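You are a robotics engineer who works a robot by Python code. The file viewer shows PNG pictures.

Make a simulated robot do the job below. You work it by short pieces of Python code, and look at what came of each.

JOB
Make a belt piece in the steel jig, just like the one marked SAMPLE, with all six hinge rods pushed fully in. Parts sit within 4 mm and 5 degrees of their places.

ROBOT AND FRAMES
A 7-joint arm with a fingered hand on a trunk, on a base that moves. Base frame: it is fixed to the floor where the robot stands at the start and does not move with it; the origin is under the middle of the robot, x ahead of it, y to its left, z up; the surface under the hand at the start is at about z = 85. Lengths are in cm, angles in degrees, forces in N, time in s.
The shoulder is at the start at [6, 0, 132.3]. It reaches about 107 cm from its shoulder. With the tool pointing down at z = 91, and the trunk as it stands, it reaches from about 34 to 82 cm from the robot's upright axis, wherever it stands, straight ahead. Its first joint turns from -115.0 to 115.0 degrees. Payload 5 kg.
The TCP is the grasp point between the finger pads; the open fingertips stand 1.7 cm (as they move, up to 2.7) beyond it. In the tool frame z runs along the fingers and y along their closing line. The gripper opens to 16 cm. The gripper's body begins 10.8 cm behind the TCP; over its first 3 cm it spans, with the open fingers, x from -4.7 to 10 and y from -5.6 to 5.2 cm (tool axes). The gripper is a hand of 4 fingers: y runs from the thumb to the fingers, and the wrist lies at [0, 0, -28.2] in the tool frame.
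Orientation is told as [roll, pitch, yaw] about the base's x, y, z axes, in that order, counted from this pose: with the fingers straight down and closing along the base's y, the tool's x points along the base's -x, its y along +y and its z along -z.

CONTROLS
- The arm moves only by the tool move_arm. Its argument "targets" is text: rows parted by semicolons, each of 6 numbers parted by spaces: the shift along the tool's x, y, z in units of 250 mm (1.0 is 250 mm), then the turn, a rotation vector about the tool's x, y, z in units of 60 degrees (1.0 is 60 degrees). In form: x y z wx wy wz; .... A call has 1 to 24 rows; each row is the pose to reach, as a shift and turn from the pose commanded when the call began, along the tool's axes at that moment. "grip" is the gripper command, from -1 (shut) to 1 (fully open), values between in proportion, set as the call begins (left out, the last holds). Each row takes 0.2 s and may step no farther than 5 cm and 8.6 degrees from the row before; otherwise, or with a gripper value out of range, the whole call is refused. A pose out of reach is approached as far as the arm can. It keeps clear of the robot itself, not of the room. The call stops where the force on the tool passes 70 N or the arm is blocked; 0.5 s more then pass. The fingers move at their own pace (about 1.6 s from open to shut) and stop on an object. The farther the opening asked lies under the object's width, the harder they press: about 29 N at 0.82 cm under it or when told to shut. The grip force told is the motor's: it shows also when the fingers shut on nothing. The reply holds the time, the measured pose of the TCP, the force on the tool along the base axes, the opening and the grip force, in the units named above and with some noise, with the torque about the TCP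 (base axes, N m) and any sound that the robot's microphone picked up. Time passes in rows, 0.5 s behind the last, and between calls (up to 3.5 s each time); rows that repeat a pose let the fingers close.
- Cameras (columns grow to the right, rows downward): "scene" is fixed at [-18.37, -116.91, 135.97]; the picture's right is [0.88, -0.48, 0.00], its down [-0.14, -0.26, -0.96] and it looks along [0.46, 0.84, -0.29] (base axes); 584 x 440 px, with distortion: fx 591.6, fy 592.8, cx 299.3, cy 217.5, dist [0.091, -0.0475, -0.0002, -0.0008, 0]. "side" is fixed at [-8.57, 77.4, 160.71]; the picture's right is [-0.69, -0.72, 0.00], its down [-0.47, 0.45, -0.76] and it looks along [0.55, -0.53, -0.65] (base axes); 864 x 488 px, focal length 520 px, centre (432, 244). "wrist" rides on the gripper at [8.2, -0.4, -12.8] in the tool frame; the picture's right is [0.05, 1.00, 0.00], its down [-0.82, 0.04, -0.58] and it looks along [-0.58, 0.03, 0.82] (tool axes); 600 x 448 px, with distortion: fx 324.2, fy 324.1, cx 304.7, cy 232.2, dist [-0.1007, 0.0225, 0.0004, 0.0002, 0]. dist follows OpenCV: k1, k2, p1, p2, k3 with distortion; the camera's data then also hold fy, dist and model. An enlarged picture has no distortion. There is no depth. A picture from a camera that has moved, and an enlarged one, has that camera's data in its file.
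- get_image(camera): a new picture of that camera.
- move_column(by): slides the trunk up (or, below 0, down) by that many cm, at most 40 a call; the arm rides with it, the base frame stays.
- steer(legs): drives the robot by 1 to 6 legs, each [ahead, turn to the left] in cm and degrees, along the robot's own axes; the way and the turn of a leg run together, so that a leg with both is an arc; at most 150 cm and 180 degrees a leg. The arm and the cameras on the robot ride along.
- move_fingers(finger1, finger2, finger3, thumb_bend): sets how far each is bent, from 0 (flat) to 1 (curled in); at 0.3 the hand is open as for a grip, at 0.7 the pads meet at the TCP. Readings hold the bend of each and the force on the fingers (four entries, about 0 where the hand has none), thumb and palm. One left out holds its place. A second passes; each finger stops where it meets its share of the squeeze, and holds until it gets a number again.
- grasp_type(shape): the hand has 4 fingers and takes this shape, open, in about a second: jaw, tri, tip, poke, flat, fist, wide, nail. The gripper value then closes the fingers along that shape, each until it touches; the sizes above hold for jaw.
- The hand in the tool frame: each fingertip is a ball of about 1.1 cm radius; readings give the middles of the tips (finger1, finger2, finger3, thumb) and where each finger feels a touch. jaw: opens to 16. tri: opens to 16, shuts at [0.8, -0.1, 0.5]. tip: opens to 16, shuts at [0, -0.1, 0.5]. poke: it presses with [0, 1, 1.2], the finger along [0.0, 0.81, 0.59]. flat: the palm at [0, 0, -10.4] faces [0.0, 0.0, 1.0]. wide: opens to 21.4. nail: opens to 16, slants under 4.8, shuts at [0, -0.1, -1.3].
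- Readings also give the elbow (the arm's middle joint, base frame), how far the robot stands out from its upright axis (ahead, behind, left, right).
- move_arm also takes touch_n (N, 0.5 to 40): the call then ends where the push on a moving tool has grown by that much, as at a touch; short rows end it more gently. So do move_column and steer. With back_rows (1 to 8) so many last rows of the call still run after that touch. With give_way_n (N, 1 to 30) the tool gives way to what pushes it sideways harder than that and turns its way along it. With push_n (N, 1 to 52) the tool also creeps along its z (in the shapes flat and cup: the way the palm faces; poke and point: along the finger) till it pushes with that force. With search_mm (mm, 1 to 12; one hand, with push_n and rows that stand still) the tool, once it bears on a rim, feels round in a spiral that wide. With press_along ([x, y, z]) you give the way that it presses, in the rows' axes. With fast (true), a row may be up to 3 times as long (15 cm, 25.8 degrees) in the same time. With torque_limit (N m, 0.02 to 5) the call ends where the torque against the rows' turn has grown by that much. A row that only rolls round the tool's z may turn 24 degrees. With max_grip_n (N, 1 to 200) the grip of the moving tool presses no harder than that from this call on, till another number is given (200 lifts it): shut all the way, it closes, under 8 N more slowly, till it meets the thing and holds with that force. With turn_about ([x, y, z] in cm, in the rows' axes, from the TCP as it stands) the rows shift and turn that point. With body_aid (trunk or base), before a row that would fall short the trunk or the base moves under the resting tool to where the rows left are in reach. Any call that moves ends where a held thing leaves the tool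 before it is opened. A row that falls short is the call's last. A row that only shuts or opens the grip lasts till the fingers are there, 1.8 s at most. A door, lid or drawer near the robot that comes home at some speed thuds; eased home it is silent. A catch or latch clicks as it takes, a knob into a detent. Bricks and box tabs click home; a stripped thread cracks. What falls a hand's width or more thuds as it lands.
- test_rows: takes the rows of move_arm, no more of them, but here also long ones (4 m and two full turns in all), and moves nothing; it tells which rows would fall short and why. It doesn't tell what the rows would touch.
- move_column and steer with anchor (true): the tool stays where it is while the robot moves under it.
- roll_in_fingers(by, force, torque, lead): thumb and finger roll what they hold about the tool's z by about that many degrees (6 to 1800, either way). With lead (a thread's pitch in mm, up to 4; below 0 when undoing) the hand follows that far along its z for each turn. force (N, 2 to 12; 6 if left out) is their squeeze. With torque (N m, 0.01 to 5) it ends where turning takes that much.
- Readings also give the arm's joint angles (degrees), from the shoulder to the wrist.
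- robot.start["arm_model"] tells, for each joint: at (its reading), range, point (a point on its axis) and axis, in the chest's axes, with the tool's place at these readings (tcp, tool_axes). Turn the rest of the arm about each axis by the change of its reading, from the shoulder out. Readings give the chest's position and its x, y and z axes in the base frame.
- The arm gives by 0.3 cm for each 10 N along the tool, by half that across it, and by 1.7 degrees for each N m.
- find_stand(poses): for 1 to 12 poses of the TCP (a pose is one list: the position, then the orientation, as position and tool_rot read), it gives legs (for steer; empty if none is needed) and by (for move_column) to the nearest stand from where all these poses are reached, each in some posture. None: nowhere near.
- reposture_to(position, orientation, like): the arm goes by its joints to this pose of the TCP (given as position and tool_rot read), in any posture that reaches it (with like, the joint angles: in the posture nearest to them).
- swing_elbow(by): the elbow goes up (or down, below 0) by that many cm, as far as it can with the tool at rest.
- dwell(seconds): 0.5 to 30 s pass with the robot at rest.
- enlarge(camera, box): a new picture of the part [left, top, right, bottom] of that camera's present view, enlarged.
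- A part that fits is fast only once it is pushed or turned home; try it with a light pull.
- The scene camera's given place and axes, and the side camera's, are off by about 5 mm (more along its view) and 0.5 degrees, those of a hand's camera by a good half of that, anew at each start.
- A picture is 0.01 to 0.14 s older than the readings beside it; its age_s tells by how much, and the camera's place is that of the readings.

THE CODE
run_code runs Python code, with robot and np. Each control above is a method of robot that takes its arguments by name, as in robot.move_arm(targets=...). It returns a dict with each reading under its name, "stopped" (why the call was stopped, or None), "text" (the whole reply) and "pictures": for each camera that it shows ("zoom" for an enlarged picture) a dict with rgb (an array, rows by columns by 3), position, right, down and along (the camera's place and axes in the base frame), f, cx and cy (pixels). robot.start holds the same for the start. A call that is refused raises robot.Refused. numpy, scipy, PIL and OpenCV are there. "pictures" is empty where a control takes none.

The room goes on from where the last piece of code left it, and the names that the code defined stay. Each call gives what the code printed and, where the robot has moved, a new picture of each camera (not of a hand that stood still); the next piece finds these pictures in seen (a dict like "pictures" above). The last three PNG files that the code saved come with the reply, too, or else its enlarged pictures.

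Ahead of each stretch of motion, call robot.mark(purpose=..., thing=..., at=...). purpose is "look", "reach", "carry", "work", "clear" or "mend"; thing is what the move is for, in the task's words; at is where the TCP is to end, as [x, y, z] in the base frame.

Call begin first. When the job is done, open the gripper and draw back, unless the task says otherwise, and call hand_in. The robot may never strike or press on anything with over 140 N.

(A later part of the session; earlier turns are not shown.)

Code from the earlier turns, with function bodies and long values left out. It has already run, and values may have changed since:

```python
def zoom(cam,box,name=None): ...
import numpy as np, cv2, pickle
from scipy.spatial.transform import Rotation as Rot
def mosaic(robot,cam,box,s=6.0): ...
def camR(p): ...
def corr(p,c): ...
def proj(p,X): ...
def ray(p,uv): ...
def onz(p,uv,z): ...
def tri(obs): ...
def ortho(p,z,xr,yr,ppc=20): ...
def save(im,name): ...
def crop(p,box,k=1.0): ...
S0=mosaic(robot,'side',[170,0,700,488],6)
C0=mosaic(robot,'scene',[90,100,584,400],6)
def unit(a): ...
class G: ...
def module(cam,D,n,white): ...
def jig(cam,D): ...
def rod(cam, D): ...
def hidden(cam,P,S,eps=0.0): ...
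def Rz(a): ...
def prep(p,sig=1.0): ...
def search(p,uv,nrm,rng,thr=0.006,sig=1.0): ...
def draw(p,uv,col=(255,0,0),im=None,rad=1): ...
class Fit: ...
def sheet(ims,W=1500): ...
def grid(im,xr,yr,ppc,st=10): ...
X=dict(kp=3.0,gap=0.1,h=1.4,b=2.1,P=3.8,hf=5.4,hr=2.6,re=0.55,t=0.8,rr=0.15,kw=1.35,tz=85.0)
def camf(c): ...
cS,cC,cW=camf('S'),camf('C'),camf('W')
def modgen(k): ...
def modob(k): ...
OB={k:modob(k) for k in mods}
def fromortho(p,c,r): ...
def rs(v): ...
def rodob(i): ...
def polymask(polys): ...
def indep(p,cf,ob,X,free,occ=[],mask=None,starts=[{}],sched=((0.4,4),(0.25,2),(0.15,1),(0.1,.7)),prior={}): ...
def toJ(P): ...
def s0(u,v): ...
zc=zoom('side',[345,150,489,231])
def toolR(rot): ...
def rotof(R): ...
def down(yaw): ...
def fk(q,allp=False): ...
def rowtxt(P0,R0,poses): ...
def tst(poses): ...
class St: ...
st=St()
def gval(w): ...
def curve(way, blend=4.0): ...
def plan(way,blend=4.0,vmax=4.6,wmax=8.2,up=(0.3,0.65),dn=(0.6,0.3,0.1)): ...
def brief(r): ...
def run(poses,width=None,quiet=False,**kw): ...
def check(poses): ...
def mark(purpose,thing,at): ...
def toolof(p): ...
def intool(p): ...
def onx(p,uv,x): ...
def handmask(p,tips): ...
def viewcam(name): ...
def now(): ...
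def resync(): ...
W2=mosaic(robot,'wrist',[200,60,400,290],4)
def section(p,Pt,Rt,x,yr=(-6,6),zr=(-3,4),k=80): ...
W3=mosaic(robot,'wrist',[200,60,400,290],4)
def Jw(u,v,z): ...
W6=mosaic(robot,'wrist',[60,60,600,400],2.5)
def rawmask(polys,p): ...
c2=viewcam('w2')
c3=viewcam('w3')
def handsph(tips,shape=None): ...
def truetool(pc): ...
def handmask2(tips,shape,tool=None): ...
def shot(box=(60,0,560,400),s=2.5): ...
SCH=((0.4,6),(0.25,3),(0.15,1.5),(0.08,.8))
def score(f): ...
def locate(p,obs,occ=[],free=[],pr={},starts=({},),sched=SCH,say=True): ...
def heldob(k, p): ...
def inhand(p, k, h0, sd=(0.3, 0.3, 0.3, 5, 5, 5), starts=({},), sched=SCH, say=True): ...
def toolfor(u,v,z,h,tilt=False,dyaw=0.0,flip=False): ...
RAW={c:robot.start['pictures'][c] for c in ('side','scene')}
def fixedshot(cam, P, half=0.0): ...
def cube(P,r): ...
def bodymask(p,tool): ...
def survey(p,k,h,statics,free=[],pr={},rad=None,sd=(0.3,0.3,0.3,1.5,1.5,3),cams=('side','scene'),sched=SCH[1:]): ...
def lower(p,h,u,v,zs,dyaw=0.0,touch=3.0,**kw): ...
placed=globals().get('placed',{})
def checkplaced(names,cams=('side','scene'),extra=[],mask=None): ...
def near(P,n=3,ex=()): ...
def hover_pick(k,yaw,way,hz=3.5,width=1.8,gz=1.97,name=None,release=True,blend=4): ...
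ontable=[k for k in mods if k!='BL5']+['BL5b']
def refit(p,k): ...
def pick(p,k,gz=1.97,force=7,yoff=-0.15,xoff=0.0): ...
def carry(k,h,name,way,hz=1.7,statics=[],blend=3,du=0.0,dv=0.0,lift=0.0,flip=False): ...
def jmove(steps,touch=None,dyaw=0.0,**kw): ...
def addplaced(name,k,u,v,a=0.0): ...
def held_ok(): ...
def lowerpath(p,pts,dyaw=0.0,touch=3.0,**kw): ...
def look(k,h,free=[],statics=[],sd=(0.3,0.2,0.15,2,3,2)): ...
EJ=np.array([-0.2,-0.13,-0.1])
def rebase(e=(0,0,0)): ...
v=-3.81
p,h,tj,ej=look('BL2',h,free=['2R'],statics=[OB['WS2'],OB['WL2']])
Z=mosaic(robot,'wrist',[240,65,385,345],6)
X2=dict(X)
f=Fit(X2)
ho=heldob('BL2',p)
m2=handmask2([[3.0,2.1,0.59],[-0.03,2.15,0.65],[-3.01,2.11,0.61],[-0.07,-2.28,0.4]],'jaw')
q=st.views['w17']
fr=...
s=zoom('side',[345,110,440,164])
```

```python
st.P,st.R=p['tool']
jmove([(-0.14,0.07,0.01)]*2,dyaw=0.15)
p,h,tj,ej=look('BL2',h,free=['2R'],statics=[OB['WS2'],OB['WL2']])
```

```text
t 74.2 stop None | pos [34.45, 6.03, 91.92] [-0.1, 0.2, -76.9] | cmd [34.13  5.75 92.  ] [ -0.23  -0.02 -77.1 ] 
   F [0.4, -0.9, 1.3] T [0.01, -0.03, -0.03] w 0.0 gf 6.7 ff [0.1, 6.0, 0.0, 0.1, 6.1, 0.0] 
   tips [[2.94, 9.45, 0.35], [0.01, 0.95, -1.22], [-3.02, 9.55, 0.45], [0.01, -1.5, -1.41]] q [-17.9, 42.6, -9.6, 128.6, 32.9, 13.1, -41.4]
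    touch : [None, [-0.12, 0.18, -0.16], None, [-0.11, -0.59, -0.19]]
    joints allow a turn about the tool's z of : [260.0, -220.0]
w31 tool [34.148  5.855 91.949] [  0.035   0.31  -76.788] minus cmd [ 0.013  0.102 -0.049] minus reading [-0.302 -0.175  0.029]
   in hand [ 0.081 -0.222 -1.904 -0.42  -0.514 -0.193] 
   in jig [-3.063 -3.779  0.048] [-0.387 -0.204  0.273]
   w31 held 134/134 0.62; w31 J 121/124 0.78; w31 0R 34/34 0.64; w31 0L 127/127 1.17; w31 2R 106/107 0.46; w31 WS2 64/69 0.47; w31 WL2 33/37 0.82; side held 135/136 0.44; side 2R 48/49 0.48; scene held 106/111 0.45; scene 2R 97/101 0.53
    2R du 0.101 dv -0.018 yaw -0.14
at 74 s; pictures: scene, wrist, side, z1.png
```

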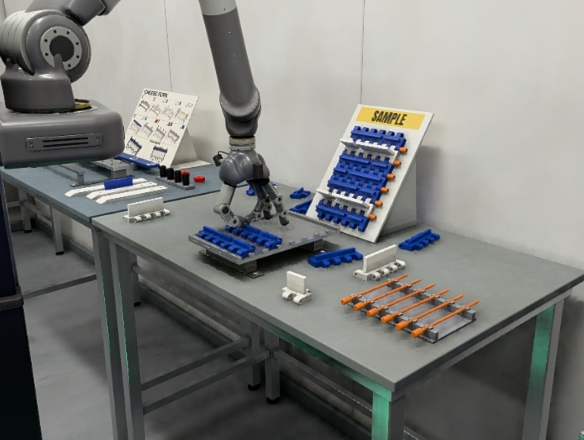

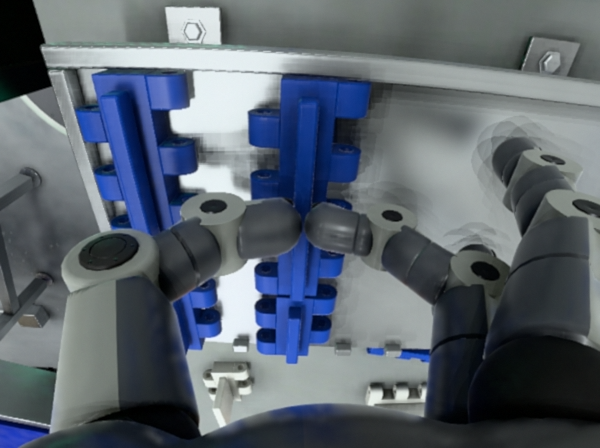

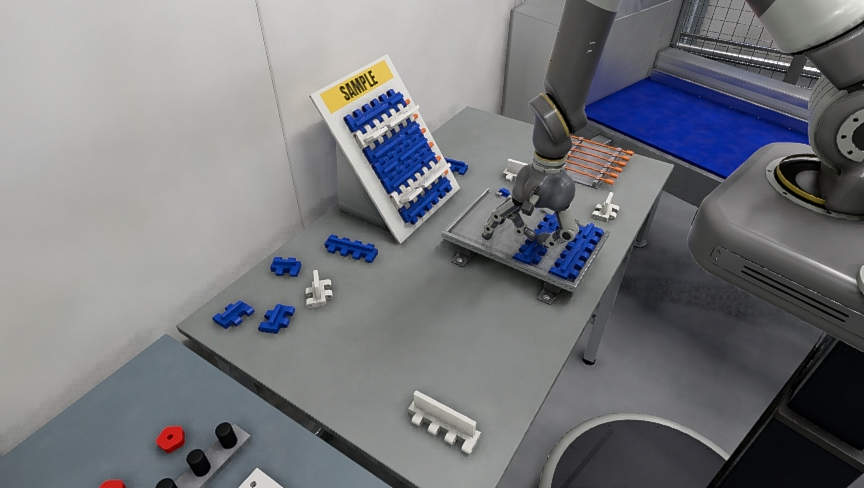

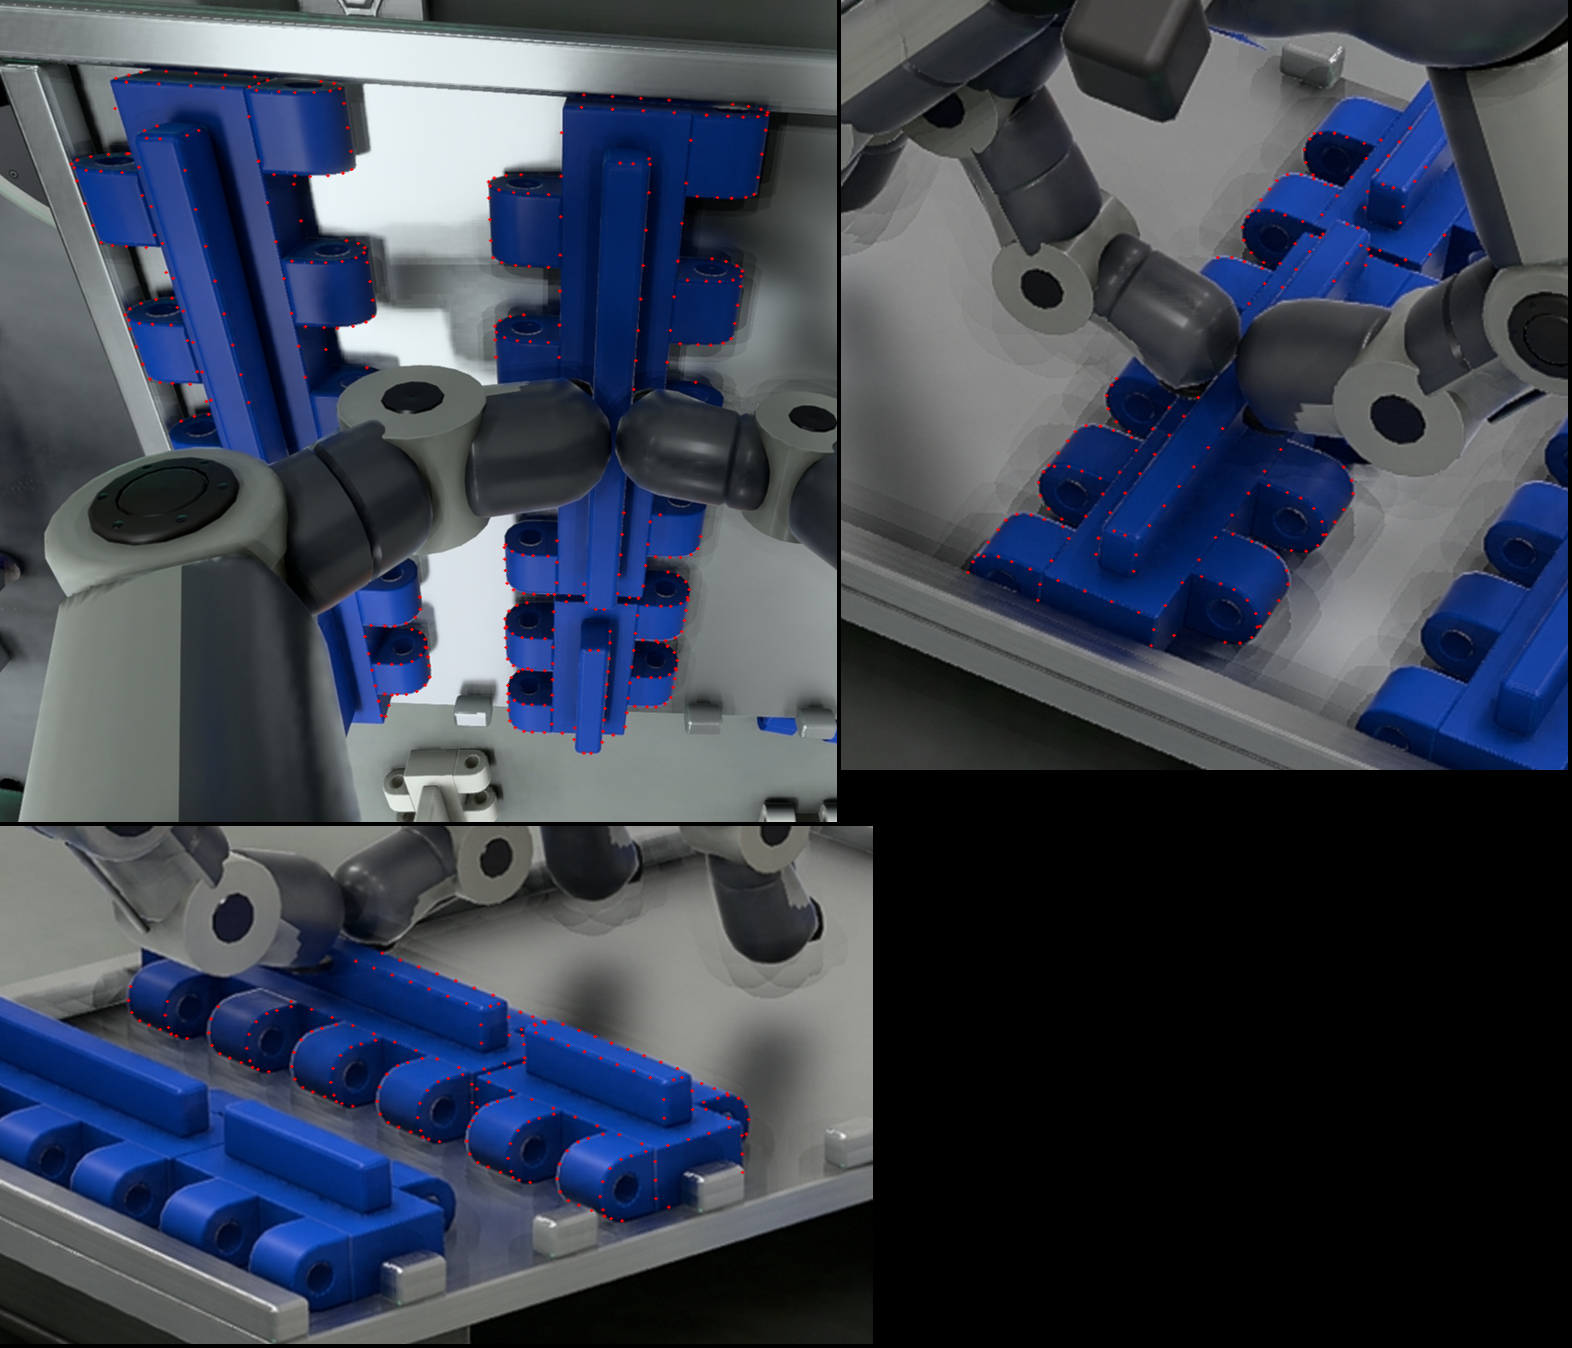

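```python
st.P,st.R=p['tool']
jmove([(0.06,-0.01,0.01)]*3,dyaw=-0.05)
p,h,tj,ej=look('BL2',h,free=['2R'],statics=[OB['WS2'],OB['WL2']])
```

```text
t 74.9 stop None | pos [34.47, 6.04, 91.92] [-0.2, 0.2, -76.9] | cmd [34.15  5.79 91.96] [  0.03   0.31 -76.84] 
   F [-0.7, 0.1, 0.3] T [0.04, -0.03, 0.01] w 0.0 gf 6.8 ff [0.0, 6.2, 0.1, 0.1, 5.9, 0.2] 
   tips [[2.94, 9.45, 0.35], [0.01, 0.95, -1.22], [-3.02, 9.55, 0.45], [0.01, -1.5, -1.41]] q [-18.0, 42.6, -9.7, 128.6, 32.9, 13.2, -41.4]
    mean force : [-0.02, -0.19, 0.28]
    touch : [None, [-0.07, 0.18, -0.25], None, [-0.15, -0.65, -0.21]]
    joints allow a turn about the tool's z of : [260.0, -220.0]
w32 tool [34.158  5.839 91.963] [ -0.035   0.234 -76.909] minus cmd [0.006 0.045 0.004] minus reading [-0.312 -0.201  0.043]
   in hand [ 0.08  -0.215 -1.912 -0.3   -0.455 -0.228] 
   in jig [-3.044 -3.77   0.054] [-0.335 -0.221  0.118]
   w32 held 134/134 0.58; w32 J 122/124 0.72; w32 0R 34/34 0.66; w32 0L 127/127 1.13; w32 2R 105/106 0.46; w32 WS2 63/70 0.51; w32 WL2 36/40 0.58; side held 135/135 0.50; side 2R 47/47 0.42; scene held 108/111 0.48; scene 2R 97/101 0.56
    2R du 0.103 dv -0.020 yaw -0.19
at 75 s; pictures: scene, wrist, side, z1.png
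```

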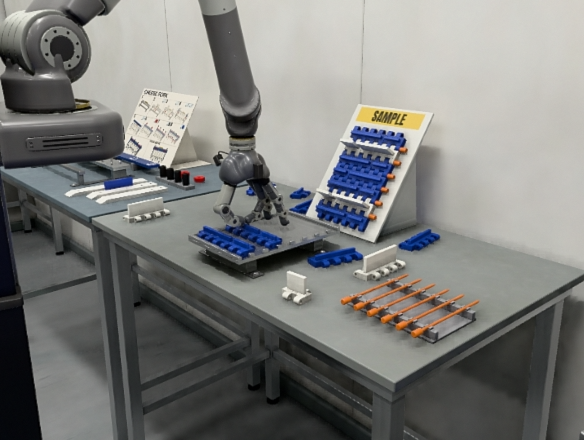

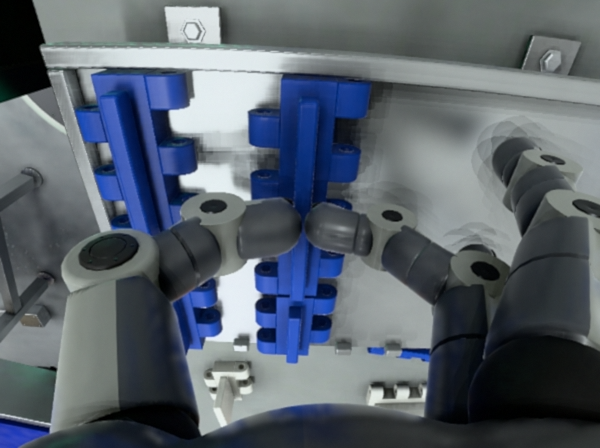

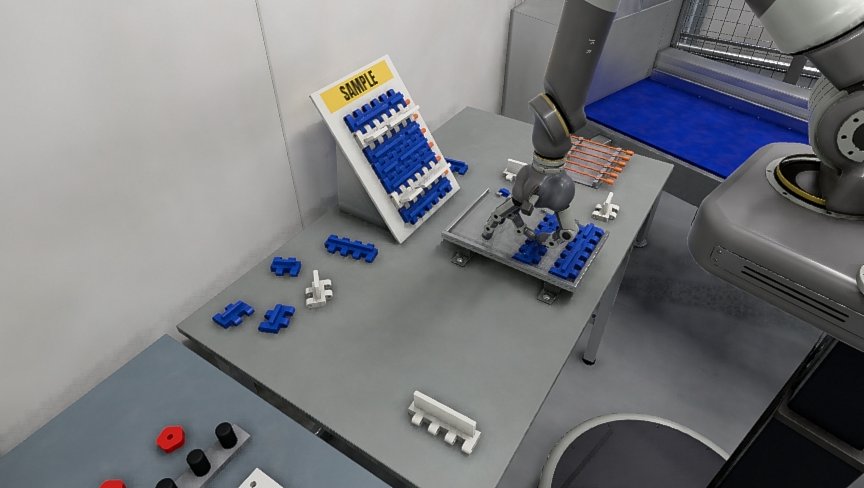

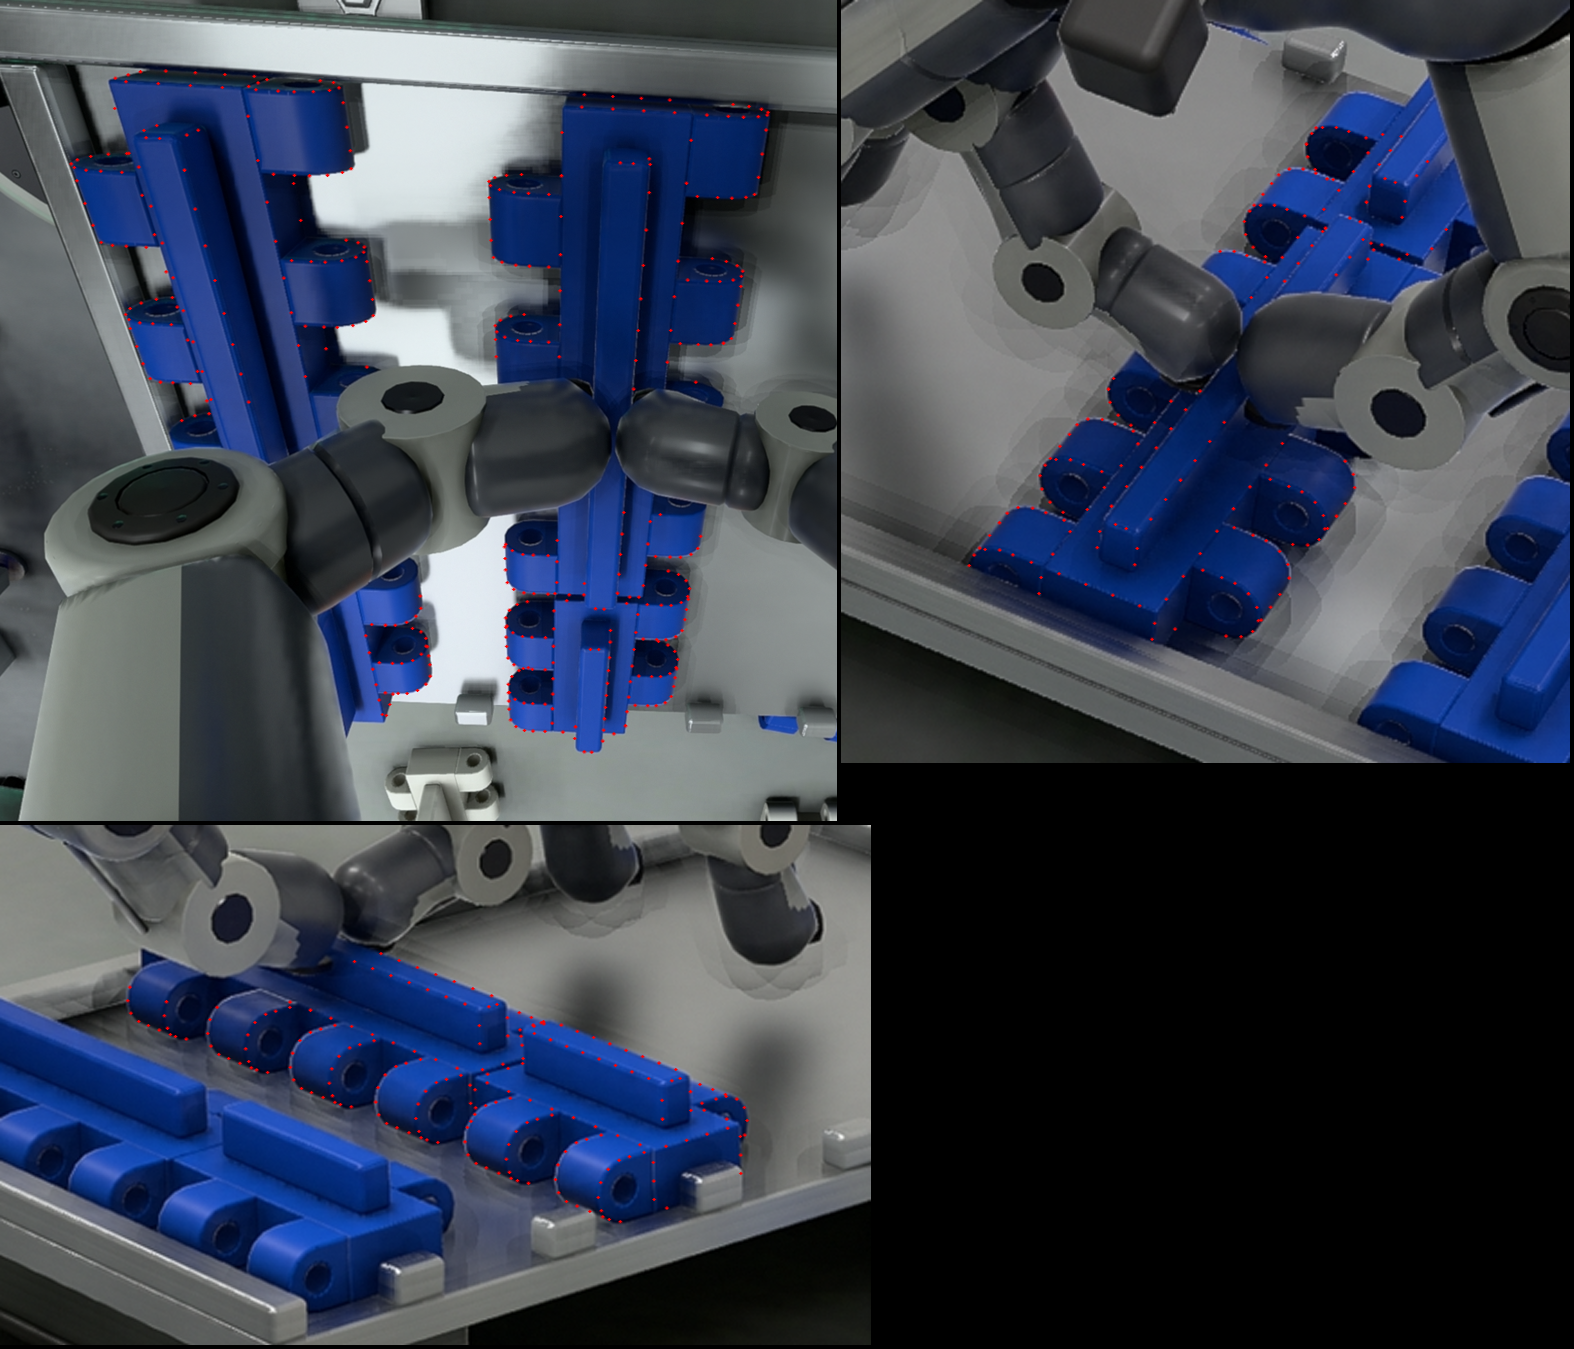

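```python
sd_=cS(RAW['side'],X); sc_=cC(RAW['scene'],X)
def plane2(p1,uv1,p2,uv2):
    d1=ray(p1,uv1)[:2]; d2=ray(p2,uv2)[:2]; t=np.linalg.solve(np.c_[d1,-d2],p2['position'][:2]-p1['position'][:2]); return np.r_[p1['position'][:2]+t[0]*d1,85]
def toJ(P): return (np.asarray(P)-Jw(0,0,0))@Rz(X['Ja'])
print('seam',toJ(plane2(sd_,(281,120),sc_,(167,40))),toJ(plane2(sd_,(281,120),sc_,(360,75))))
print('table back edge',toJ(onz(sd_,(178,326),85.05)),toJ(onz(sd_,(469,107),85.05)),toJ(onz(sc_,(583,272),85.05)))
save(sheet([crop(S0,[0,1000,1100,2200],0.7)['rgb'],crop(C0,[200,0,1300,700],0.8)['rgb']],1700),'z1.png')
save(zoom('side',[440,0,600,150])['rgb'],'z2.png')
```

```text
seam [-52.029   7.28   -4.997] [-17.187  49.831  -4.997]
table back edge [-54.853  45.247  -4.947] [54.257 44.778 -4.947] [54.708 44.164 -4.947]
at 75 s; pictures: z1.png, z2.png
```

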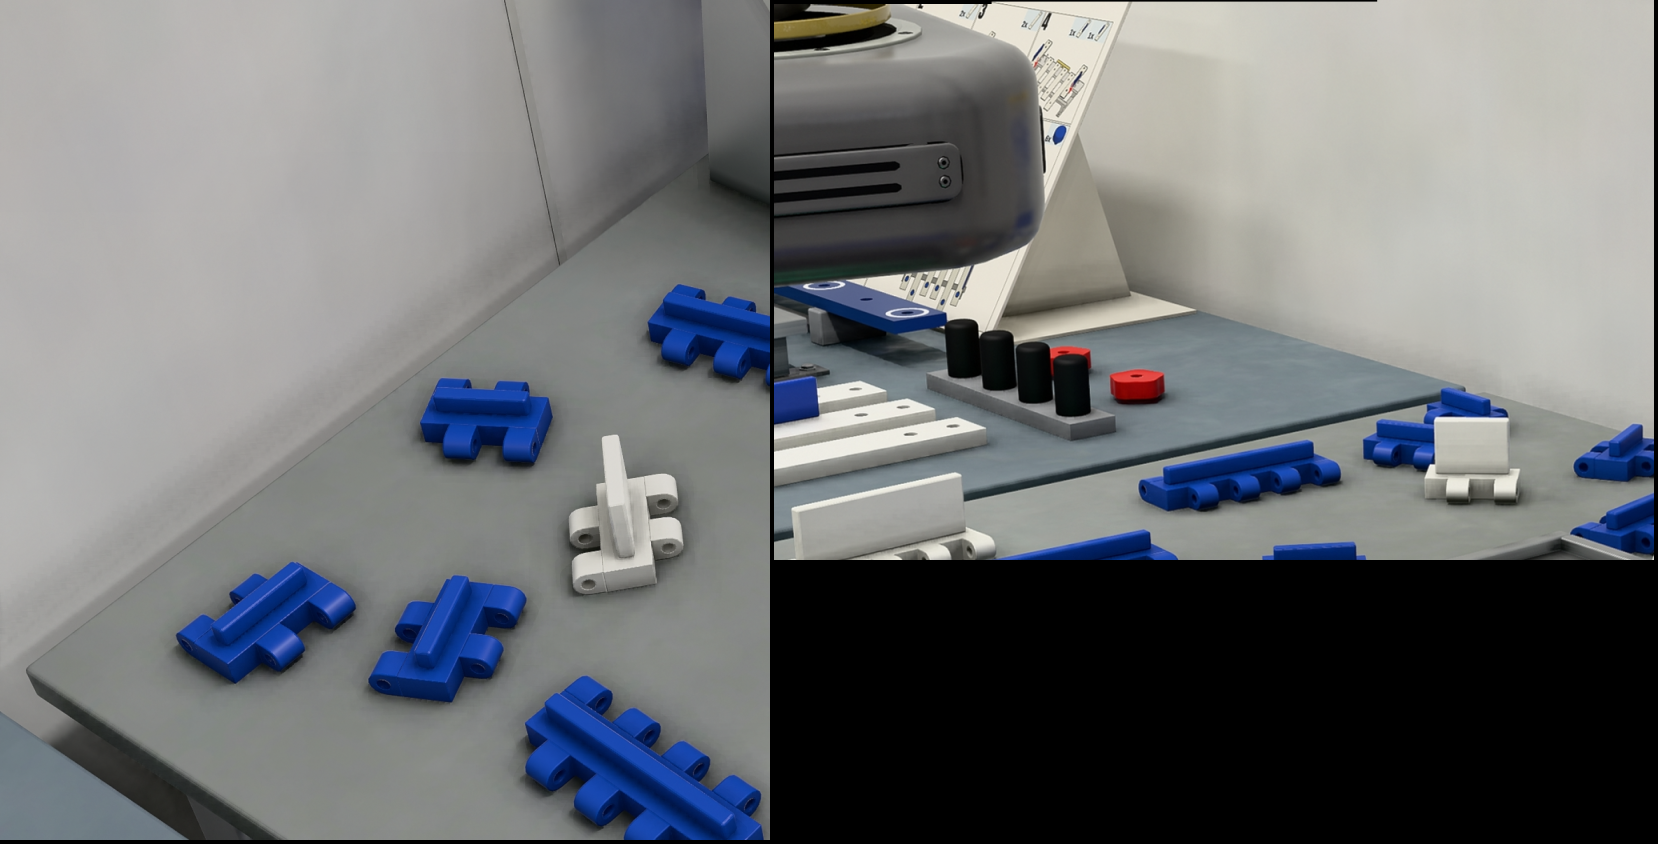

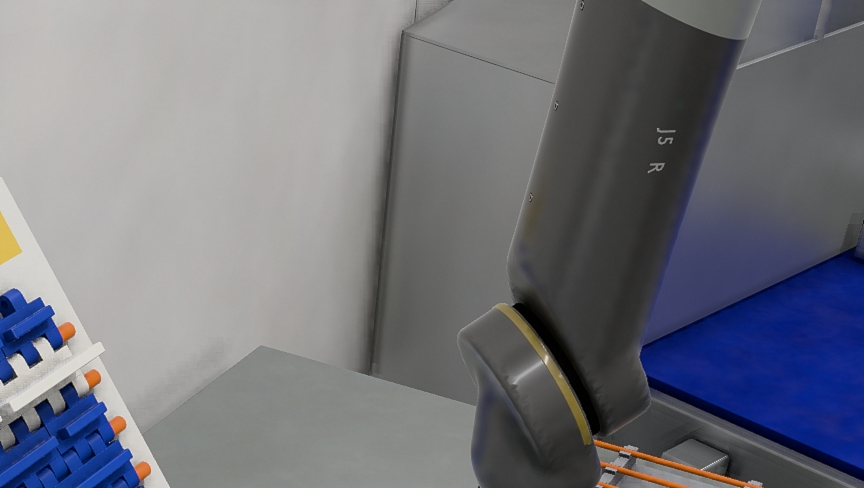

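```python
a=crop(S0,[900,800,1550,1520],1.2); b=crop(C0,[1350,350,1900,900],1.4)
save(sheet([a['rgb'],b['rgb']],1700),'z1.png')
def orthoJ(p,z,ur,vr,k=20):
    us=np.arange(*ur,1/k); vs=np.arange(vr[1],vr[0],-1/k)
    Q=np.stack(np.broadcast_arrays(us[None,:],vs[:,None],z),-1)@Rz(X['Ja']).T+Jw(0,0,0)
    uv=proj(p,Q).astype(np.float32); im=cv2.remap(p['rgb'],uv[...,0],uv[...,1],cv2.INTER_LINEAR)
    for u in range(int(np.ceil(ur[0]/5)*5),int(ur[1]),5): c=int((u-ur[0])*k); cv2.line(im,(c,0),(c,im.shape[0]),(255,255,0),1); cv2.putText(im,str(u),(c+2,14),0,0.5,(255,0,0),1)
    for v in range(int(np.ceil(vr[0]/5)*5),int(vr[1]),5): r=int((vr[1]-v)*k); cv2.line(im,(0,r),(im.shape[1],r),(255,255,0),1); cv2.putText(im,str(v),(2,r-2),0,0.5,(255,0,0),1)
    return im
save(sheet([orthoJ(cS(S0,X),-4.94,(-40,-5),(20,50),22),orthoJ(cC(C0,X),-4.94,(3,30),(20,50),22)],1700),'z2.png')
```

```text
at 75 s; pictures: z1.png, z2.png
```

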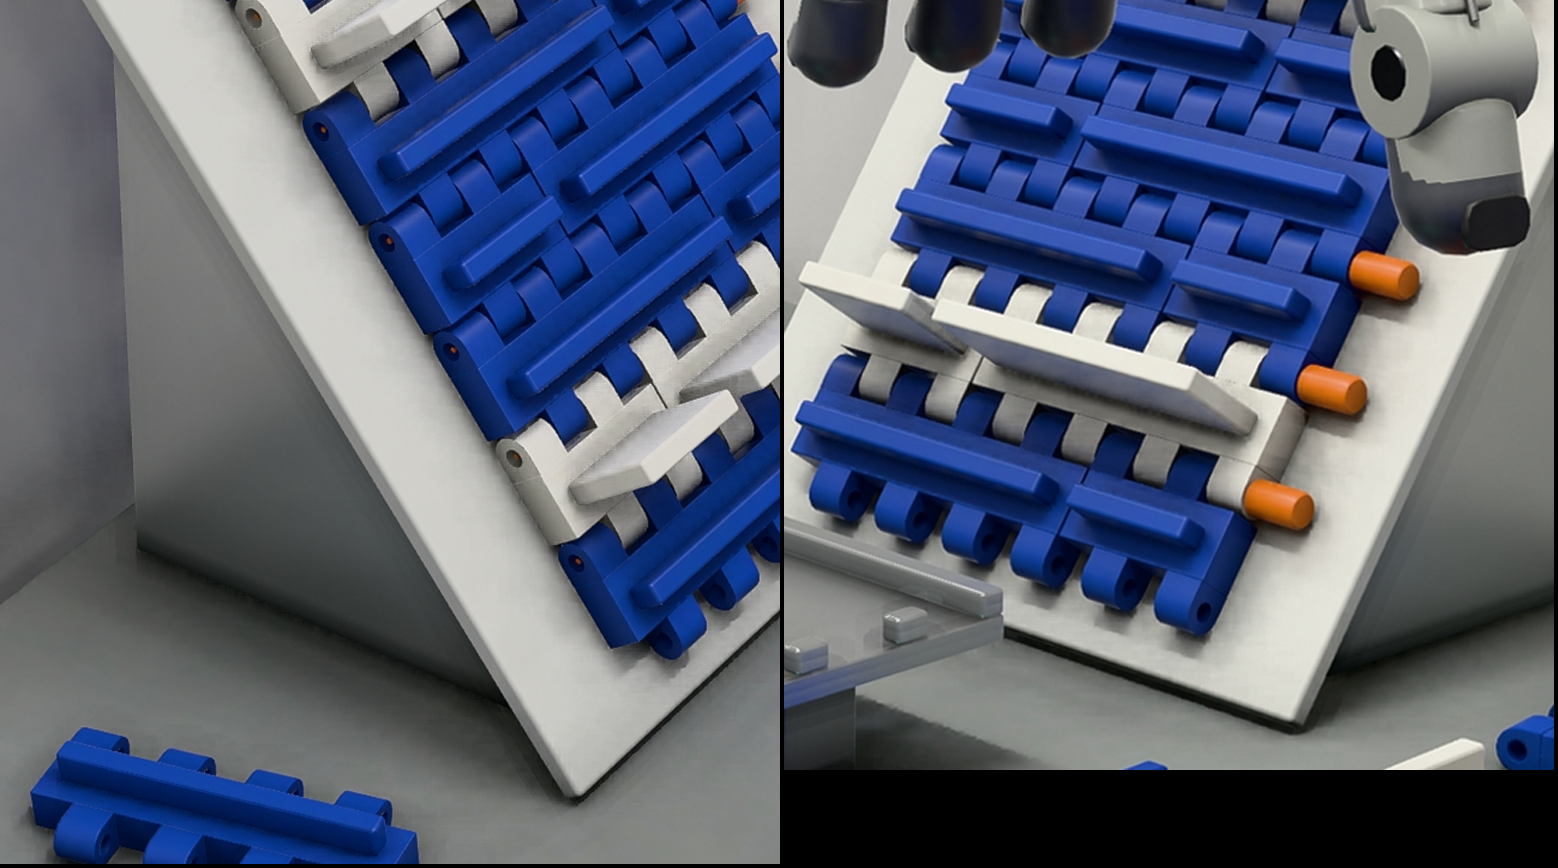

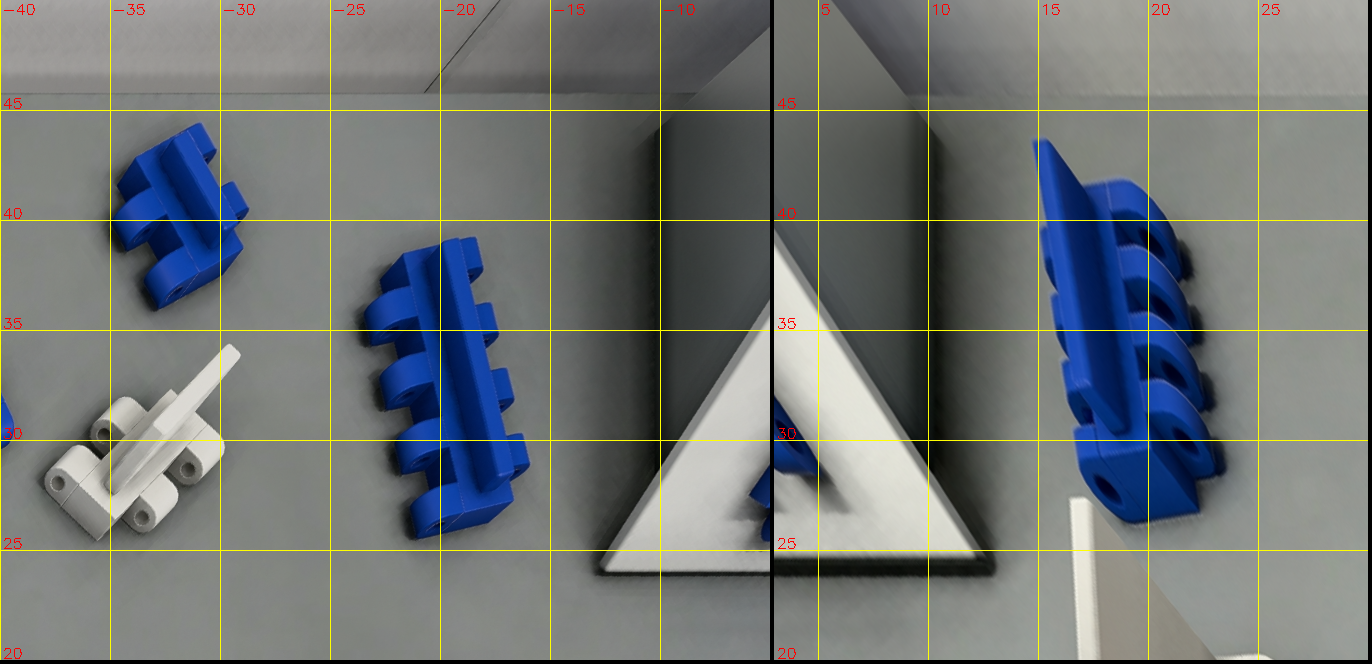

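```python
st.P,st.R=p['tool']; addplaced('2L','BL2',tj[0],tj[1],ej[2])
mark('clear',st.thing,st.P+[0,0,6])
run([(st.P,st.R)],width=1.8,quiet=True)
run([(st.P+[0,0,z],st.R) for z in (0.8,2.6,4.6,5.8,6.0)],quiet=True)
st.thing='short blue module'; mark('reach',st.thing,[X['BS2x'],X['BS2y'],87])
r=robot.steer(legs=[[0,41],[15.3,0]]); st.r=r; print(r['text']); rebase()
checkplaced(['2L','2R','0L','0R'])
```

```text
time_s: 81.7
position: [32.25, 42.87, 98.1]
tool_rot: [0.0, 0.2, -37.2]
contact_force: [0.1, 0.2, -0.7]
torque: [0.02, 0.04, 0.01]
gripper_width: 1.76
grip_force: 0.0
shape: nail
bend: [0.02, 0.71, 0.02, 0.56]
finger forces: [0.1, 0.0, 0.0, 0.0, 0.0, 0.0]
fingertips: [[3.0, 12.39, -1.49], [0.06, 1.92, -1.11], [-3.01, 12.41, -1.48], [-0.03, -2.18, -1.42]]
joint angles: [-26.2, 34.0, -18.8, 130.9, 27.3, 22.7, -40.1]
elbow: [17.47, 35.7, 162.37]
trunk travel left (down, up): [-93.2, 5.8]
robot x, y, heading: [1.58, 10.02, 39.7]
stands out: [59.1, 30.2, 34.5, 34.5]
chest position: [1.64, 9.93, 132.26]
chest axes: [[0.7709, 0.637, 0.0004], [-0.637, 0.7709, -0.0001], [-0.0003, -0.0001, 1.0]]
  placed 2L du -0.046 dv 0.035 yaw 0.19 ['223/223 0.43', '153/155 0.58']
  placed 2R du 0.091 dv -0.029 yaw -0.09 ['118/118 0.52', '97/100 0.54']
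  placed 0L du 0.005 dv -0.104 yaw 0.27 ['222/223 0.34', '126/130 0.62']
  placed 0R du -0.041 dv 0.033 yaw 0.16 ['118/118 0.41', '91/92 0.55']
at 82 s; pictures: scene, wrist, side, z2.png
```

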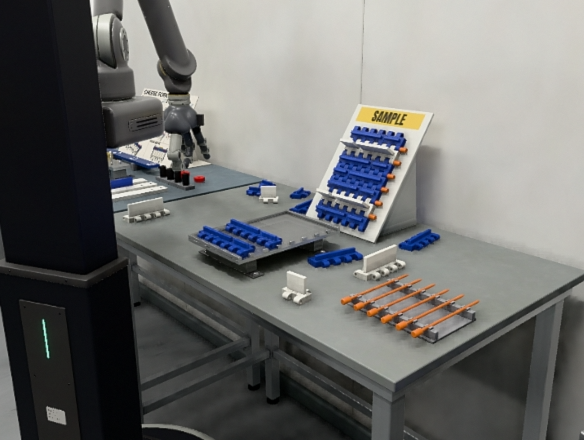

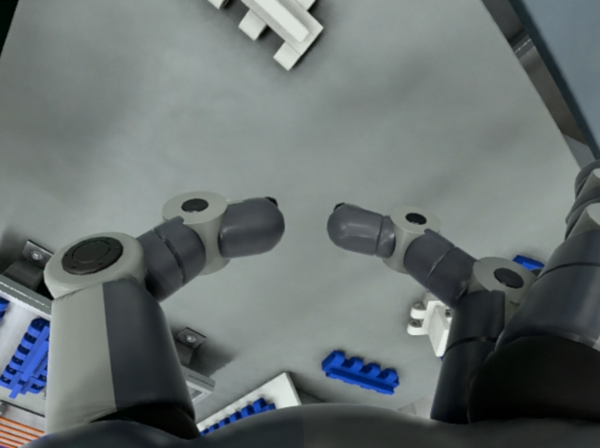

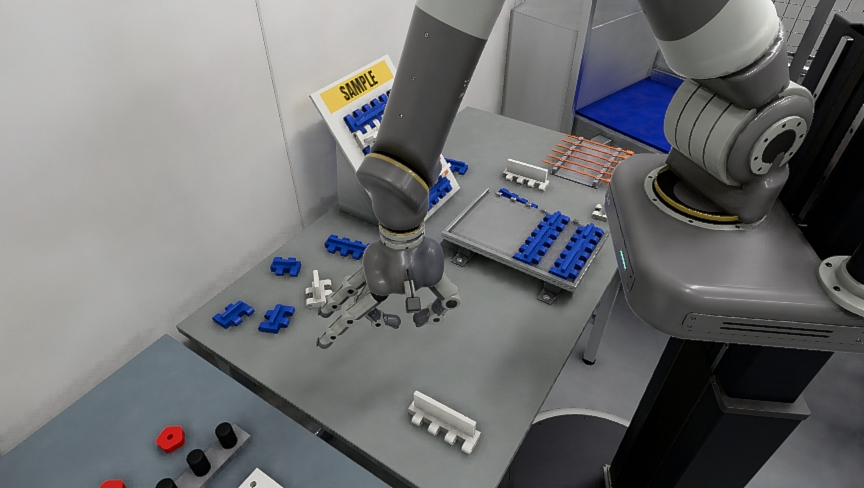

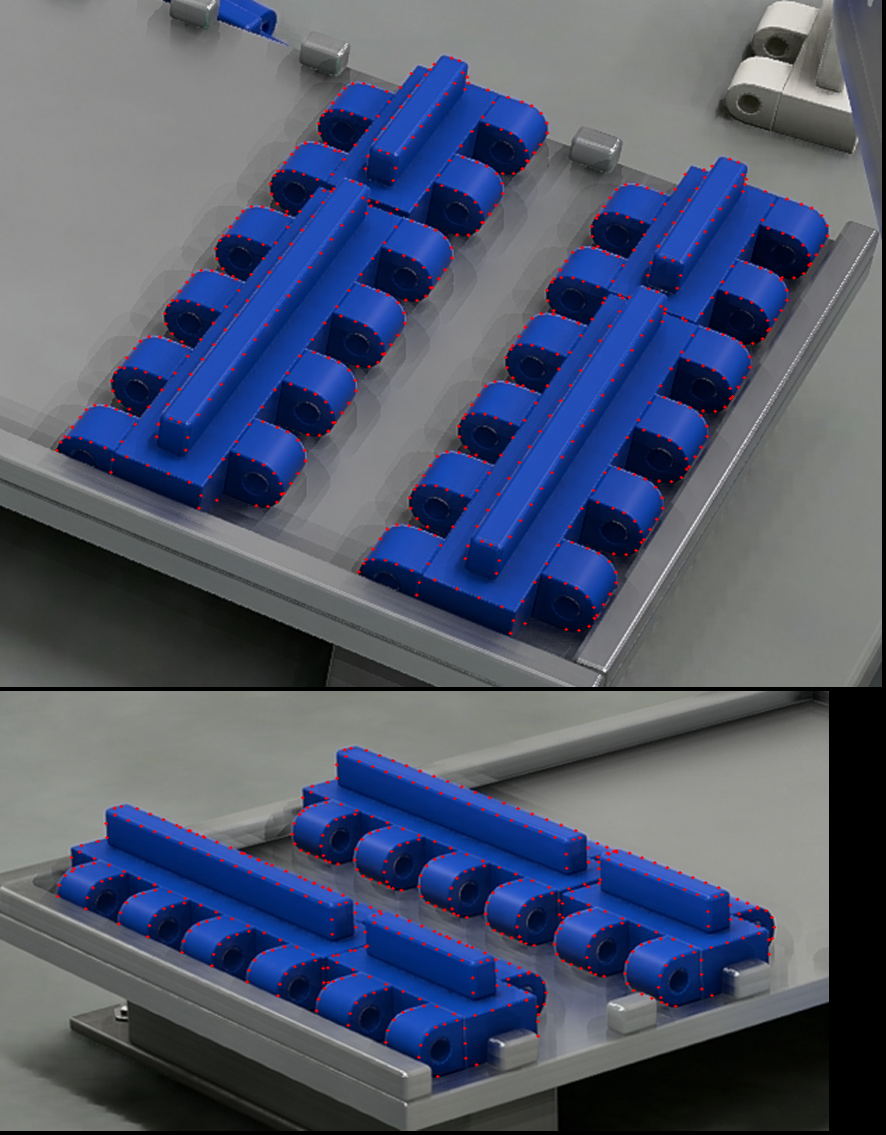

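```python
T6=cW(intool(W6),X)
for nm,uv,x in [('th dip',(353,381),1.5),('th pip',(97,492),1.75),('f2 dip',(868,412),1.3),('f2 pip',(1098,549),1.4)]: print('open',nm,onx(T6,uv,x))
Tr=cW(intool(RAWW:=robot.start['pictures']['wrist']),X)
for nm,uv,x in [('th dip',(213,205),1.5),('th pip',(108,252),1.75),('f2 dip',(392,215),1.3),('f2 pip',(485,271),1.4),('f1 dip',(552,160),4.3),('f1 pip',(590,206),4.4)]: print('shut',nm,onx(Tr,uv,x))
# the sample's lower flight
zc_=cS(zc,X); zz=crop(C0,[1350,350,1900,900],1.4); zz=cC(zz,X)
print('flight top corners',[toJ(tri([(zc_,a),(zz,b)])[0]) for a,b in [((386,289),(803-784,266)),((625,82),(1195-784,373))]])
lib11=r'''
def handballs(shape='nail',shut=False,idle=None):
    S=[]
    def chain(ch):
        for (a,ra),(b,rb) in zip(ch[:-1],ch[1:]):
            for s in np.linspace(0,1,6): S.append(np.r_[np.array(a,float)*(1-s)+np.array(b,float)*s,ra*(1-s)+rb*s])
    def hub(c,r,hw):
        for dx in (-1,1): S.append(np.r_[c[0]+dx*(hw-r*0.7),c[1],c[2],r])
    d=0.85 if shut else 0.0
    th=[([0,-2.2+d,-1.4],1.3),([0,-4.85+d,-2.1],1.27),([0,-7.3+0.5*d,-5.5],1.45),([0,-3.8,-10.5],1.5)]
    f2=[([0,1.93-d,-1.2],1.05),([0,4.6-d,-1.95],1.07),([0,7.0-0.5*d,-5.3],1.2),([0,4,-10.5],1.25)]
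    chain(th); chain(f2); hub(th[1][0],1.25,1.5); hub(th[2][0],1.45,1.75); hub(f2[1][0],1.05,1.3); hub(f2[2][0],1.2,1.4)
    for y,z in ([(12.45,-1.5)] if idle is None else idle):
        for x in (3,-3):
            k=(12.45-y)/2.95; ch=[([x,y,z],1.1),([x,10.6-1.9*k,-3.4+1.2*k],1.1),([x,7.9-0.9*k,-6.3+0.6*k],1.2),([x,4,-10.5],1.25)]
            chain(ch); hub(ch[1][0],1.05,1.3); hub(ch[2][0],1.2,1.4)
    for x in (-2.3,0,2.3):
        for y in (-3.2,0,2.8):
            for z in (-12,-14.5): S.append([x,y,z,2.6])
    S+=[[0,0,-19,4.2],[0,0,-24,4.8],[0,0,-29,7.5],[8.9,-0.4,-13.6,2.2],[6,-0.4,-14,1.0],[-5,0,-15,1.8]]
    return np.array(S,float)
def modboxes(k):
    n=4 if k[1]=='L' else 2; L=n*3-0.1; hr=4.95 if k[0]=='W' else 2.45
    B=[([0,0,0.66],[L/2,1.14,0.66]),([0,0,hr/2],[L/2-0.6,0.4,hr/2])]
    for sg in (1,-1):
        for i in range(n): B.append(([-sg*(n*1.5-0.75-3*i),sg*1.75,0.66],[0.69,0.75,0.66]))
    return B
def obstacles(ex=()):
    RJ=Rz(X['Ja']); O=[]
    def jb(nm,c,h,R=np.eye(3)): O.append((nm,Jw(*c),RJ@R,np.array(h,float)))
    jb('table',(0,12,-6.94),(55,33,2)); jb('wall',(0,54.8,20),(100,5,80)); jb('plate',(0,0,-0.35),(10,15,0.4))
    jb('rail',(-9.55,0,0.43),(0.45,15,0.43)); jb('rail',(0,14.56,0.43),(10,0.44,0.43)); jb('rail',(0,-14.56,0.43),(10,0.44,0.43))
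    for i in range(7): jb('lug',(9.47,(i-3)*3.8,0.43),(0.37,0.6,0.43))
    Rb=Rot.from_euler('x',54.8,degrees=True).as_matrix(); b0=np.array([0,23.8,-4.5])
    jb('board',b0+Rb@[0,18.2,-0.4],(13.15,18.2,0.4),Rb); jb('wedge',b0+Rb@[0,17,-8],(10,17,7.6),Rb)
    jb('sample',b0+Rb@[0.9,SS,0.66],(9.9,14,0.66),Rb)
    for i in range(7): hr=4.95 if i in (1,5) else 2.45; jb('sample rib',b0+Rb@[0,SS+(i-3)*3.8,hr/2],(8.4,0.4,hr/2),Rb)
    jb('rack',(42.2,3.2,-3.8),(10,7,1.3))
    for k in list(ontable)+list(placed):
        if k in ex: continue
        R,t=OB[k][1](X)
        for c,h in modboxes(placed.get(k,k)): O.append((k,t+R@np.array(c,float),R,np.array(h,float)))
    return O
def clear(poses,S,ex=(),n=3,sub=3):
    O=obstacles(ex); best={}; seq=[poses[0]]
    for (P0,R0),(P1,R1) in zip(poses[:-1],poses[1:]):
        rv=Rot.from_matrix(R1@R0.T).as_rotvec()
        seq+=[(P0+(P1-P0)*s,Rot.from_rotvec(rv*s).as_matrix()@R0) for s in np.arange(1,sub+1)/sub]
    C=np.array([S[:,:3]@R.T+P for P,R in seq])
    for nm,c,R,h in O:
        q=np.abs((C-c)@R)-h; d=np.linalg.norm(np.maximum(q,0),axis=-1)+np.minimum(q.max(-1),0)-S[:,3]
        i,j=np.unravel_index(d.argmin(),d.shape)
        if nm not in best or d[i,j]<best[nm][0]: best[nm]=(d[i,j],i/sub,S[j,:3])
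    o=sorted(best.items(),key=lambda a:a[1][0])[:n]
    print('   clearance:','; '.join('%s %.2f (row %.1f, at %s)'%(k,v[0],v[1],np.round(v[2],1)) for k,v in o)); return o[0][1][0]
def heldballs(k,h):
    n=4 if k[1]=='L' else 2
    return np.array([[-(h[0]+u),h[1]+v,-(h[2]+0.66),0.66] for u in np.linspace(-n*1.5+0.66,n*1.5-0.66,2*n+1) for v in (-1.9,0,1.9)])
'''
open('lib11.py','w').write(lib11); exec(lib11)
```

```text
open th dip [ 1.5   -4.543 -2.113]
open th pip [ 1.75  -6.816 -5.569]
open f2 dip [ 1.3    4.386 -2.044]
open f2 pip [ 1.4    6.585 -5.506]
shut th dip [ 1.5   -3.784 -2.021]
shut th pip [ 1.75  -6.273 -5.506]
shut f2 dip [ 1.3    3.479 -1.841]
shut f2 pip [ 1.4    5.888 -5.274]
shut f1 dip [ 4.3    8.971 -2.221]
shut f1 pip [ 4.4    7.575 -5.898]
flight top corners [array([-8.334, 24.201,  5.012]), array([ 8.308, 24.344,  4.989])]
at 82 s; pictures: none, as the robot has not moved
```

```python
SS=15.7
lib11=lib11.replace('-4.85+d','-4.6+d').replace('-7.3+0.5*d','-6.9+0.65*d').replace('4.6-d,-1.95','4.4-d,-1.95').replace('7.0-0.5*d','6.65-0.8*d').replace('10.6-1.9*k,-3.4+1.2*k','10.7-1.7*k,-3.5+1.3*k').replace('7.9-0.9*k,-6.3+0.6*k','8.3-0.7*k,-6.5+0.6*k')
open('lib11.py','w').write(lib11); exec(lib11)
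HO=handballs(); HS=handballs(shut=True,idle=[(12.45,-1.5),(11.2,-0.4)]); HSS=handballs(shut=True,idle=[(12.45,-1.5),(11.2,-0.4),(9.5,0.42)])
for k,yaw,ex in [('BS2',-52.7,()),('BL4',X['BL4a']-180,()),('BS1',102.4,('BS2',)),('BS3',41.9,('BS1','BS2')),('BL1',26.1,('BS1','BS2','BS3','WS1'))]:
    tg=np.array([X[k+'x'],X[k+'y'],X['tz']+1.97]); print(k)
    clear([(tg+[0,0,z],down(yaw)) for z in (12,8,5,3,1.5,0)],HO,ex+(k,)); clear([(tg,down(yaw))]*2,HS,ex+(k,))
k='BS2'; yaw=X[k+'a']
p=hover_pick(k,yaw,[(np.array([X[k+'x'],X[k+'y'],96]),down(yaw))],name='short blue module',release=False)
```

```text
BS2
   clearance: BS1 1.36 (row 5.0, at [ 3.  12.4 -1.5]); table 2.07 (row 5.0, at [ 0.  -2.2 -1.4]); WS1 3.05 (row 5.0, at [-0.6 -4.6 -2.1])
   clearance: BS1 0.14 (row 0.0, at [ 3.  11.2 -0.4]); table 1.27 (row 0.0, at [ 3.  11.2 -0.4]); WS1 3.14 (row 0.0, at [-0.6 -3.7 -2.1])
BL4
   clearance: board -1.32 (row 2.3, at [ 0.7 -6.9 -5.5]); sample 1.03 (row 1.7, at [ 0.7 -6.9 -5.5]); wedge 1.83 (row 2.7, at [ 0.7 -6.9 -5.5])
   clearance: board -0.25 (row 0.0, at [-0.7 -6.3 -5.5]); table 1.27 (row 0.0, at [ 3.  11.2 -0.4]); sample 2.18 (row 0.0, at [-0.7 -6.3 -5.5])
BS1
   clearance: table 2.07 (row 5.0, at [ 0.  -2.2 -1.4]); wall 3.20 (row 0.0, at [-0.7 -6.9 -5.5]); WS1 5.94 (row 5.0, at [ 3.  12.4 -1.5])
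   clearance: table 1.27 (row 0.0, at [ 3.  11.2 -0.4]); wall 3.75 (row 0.0, at [-0.7 -6.3 -5.5]); WS1 5.39 (row 0.0, at [ 3.  11.2 -0.4])
BS3
   clearance: table 2.07 (row 5.0, at [ 0.  -2.2 -1.4]); wall 2.73 (row 0.0, at [  0.   0. -29.]); WS1 3.94 (row 5.0, at [ 3.  12.4 -1.5])
   clearance: table 1.27 (row 0.0, at [ 3.  11.2 -0.4]); wall 2.73 (row 0.0, at [  0.   0. -29.]); WS1 3.22 (row 0.0, at [ 3.  11.2 -0.4])
BL1
   clearance: board -1.19 (row 2.0, at [ 0.7 -6.9 -5.5]); wedge 1.96 (row 2.3, at [ 0.7 -6.9 -5.5]); table 2.07 (row 5.0, at [ 0.  -2.2 -1.4])
   clearance: board 0.97 (row 0.0, at [ 0.7 -6.3 -5.5]); table 1.27 (row 0.0, at [ 3.  11.2 -0.4]); wedge 2.50 (row 0.0, at [ 0.7 -6.3 -5.5])
13 rows: every row is in reach
t 84.6 stop None | pos [58.32, 53.05, 90.64] [-0.1, -0.1, -52.5] | cmd [58.42 52.94 90.53] [  0.     0.   -52.72] 
   F [-0.3, 0.8, -0.8] T [0.0, -0.01, -0.01] w 1.76 gf 0.1 ff [0.1, 0.1, 0.0, 0.0, 0.0, 0.0] 
   tips [[3.0, 12.39, -1.49], [0.06, 1.92, -1.11], [-3.01, 12.41, -1.48], [-0.03, -2.18, -1.42]] q [-12.5, 66.8, -24.2, 74.9, 18.3, 52.7, -33.4]
    joints allow a turn about the tool's z of : [240.0, -180.0]
w33 tool [58.176 53.093 90.527] [ -0.093   0.134 -52.437] | minus cmd [-0.244  0.155  0.001] [-0.093  0.134  0.281] | minus reading [-0.144  0.043 -0.113]
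   BS2 95/97 0.47; BS1 100/100 0.54; WS1 36/40 0.45; BS3 97/98 0.35; BL1 73/74 0.28
at 85 s; pictures: scene, wrist, side, z1.png
```

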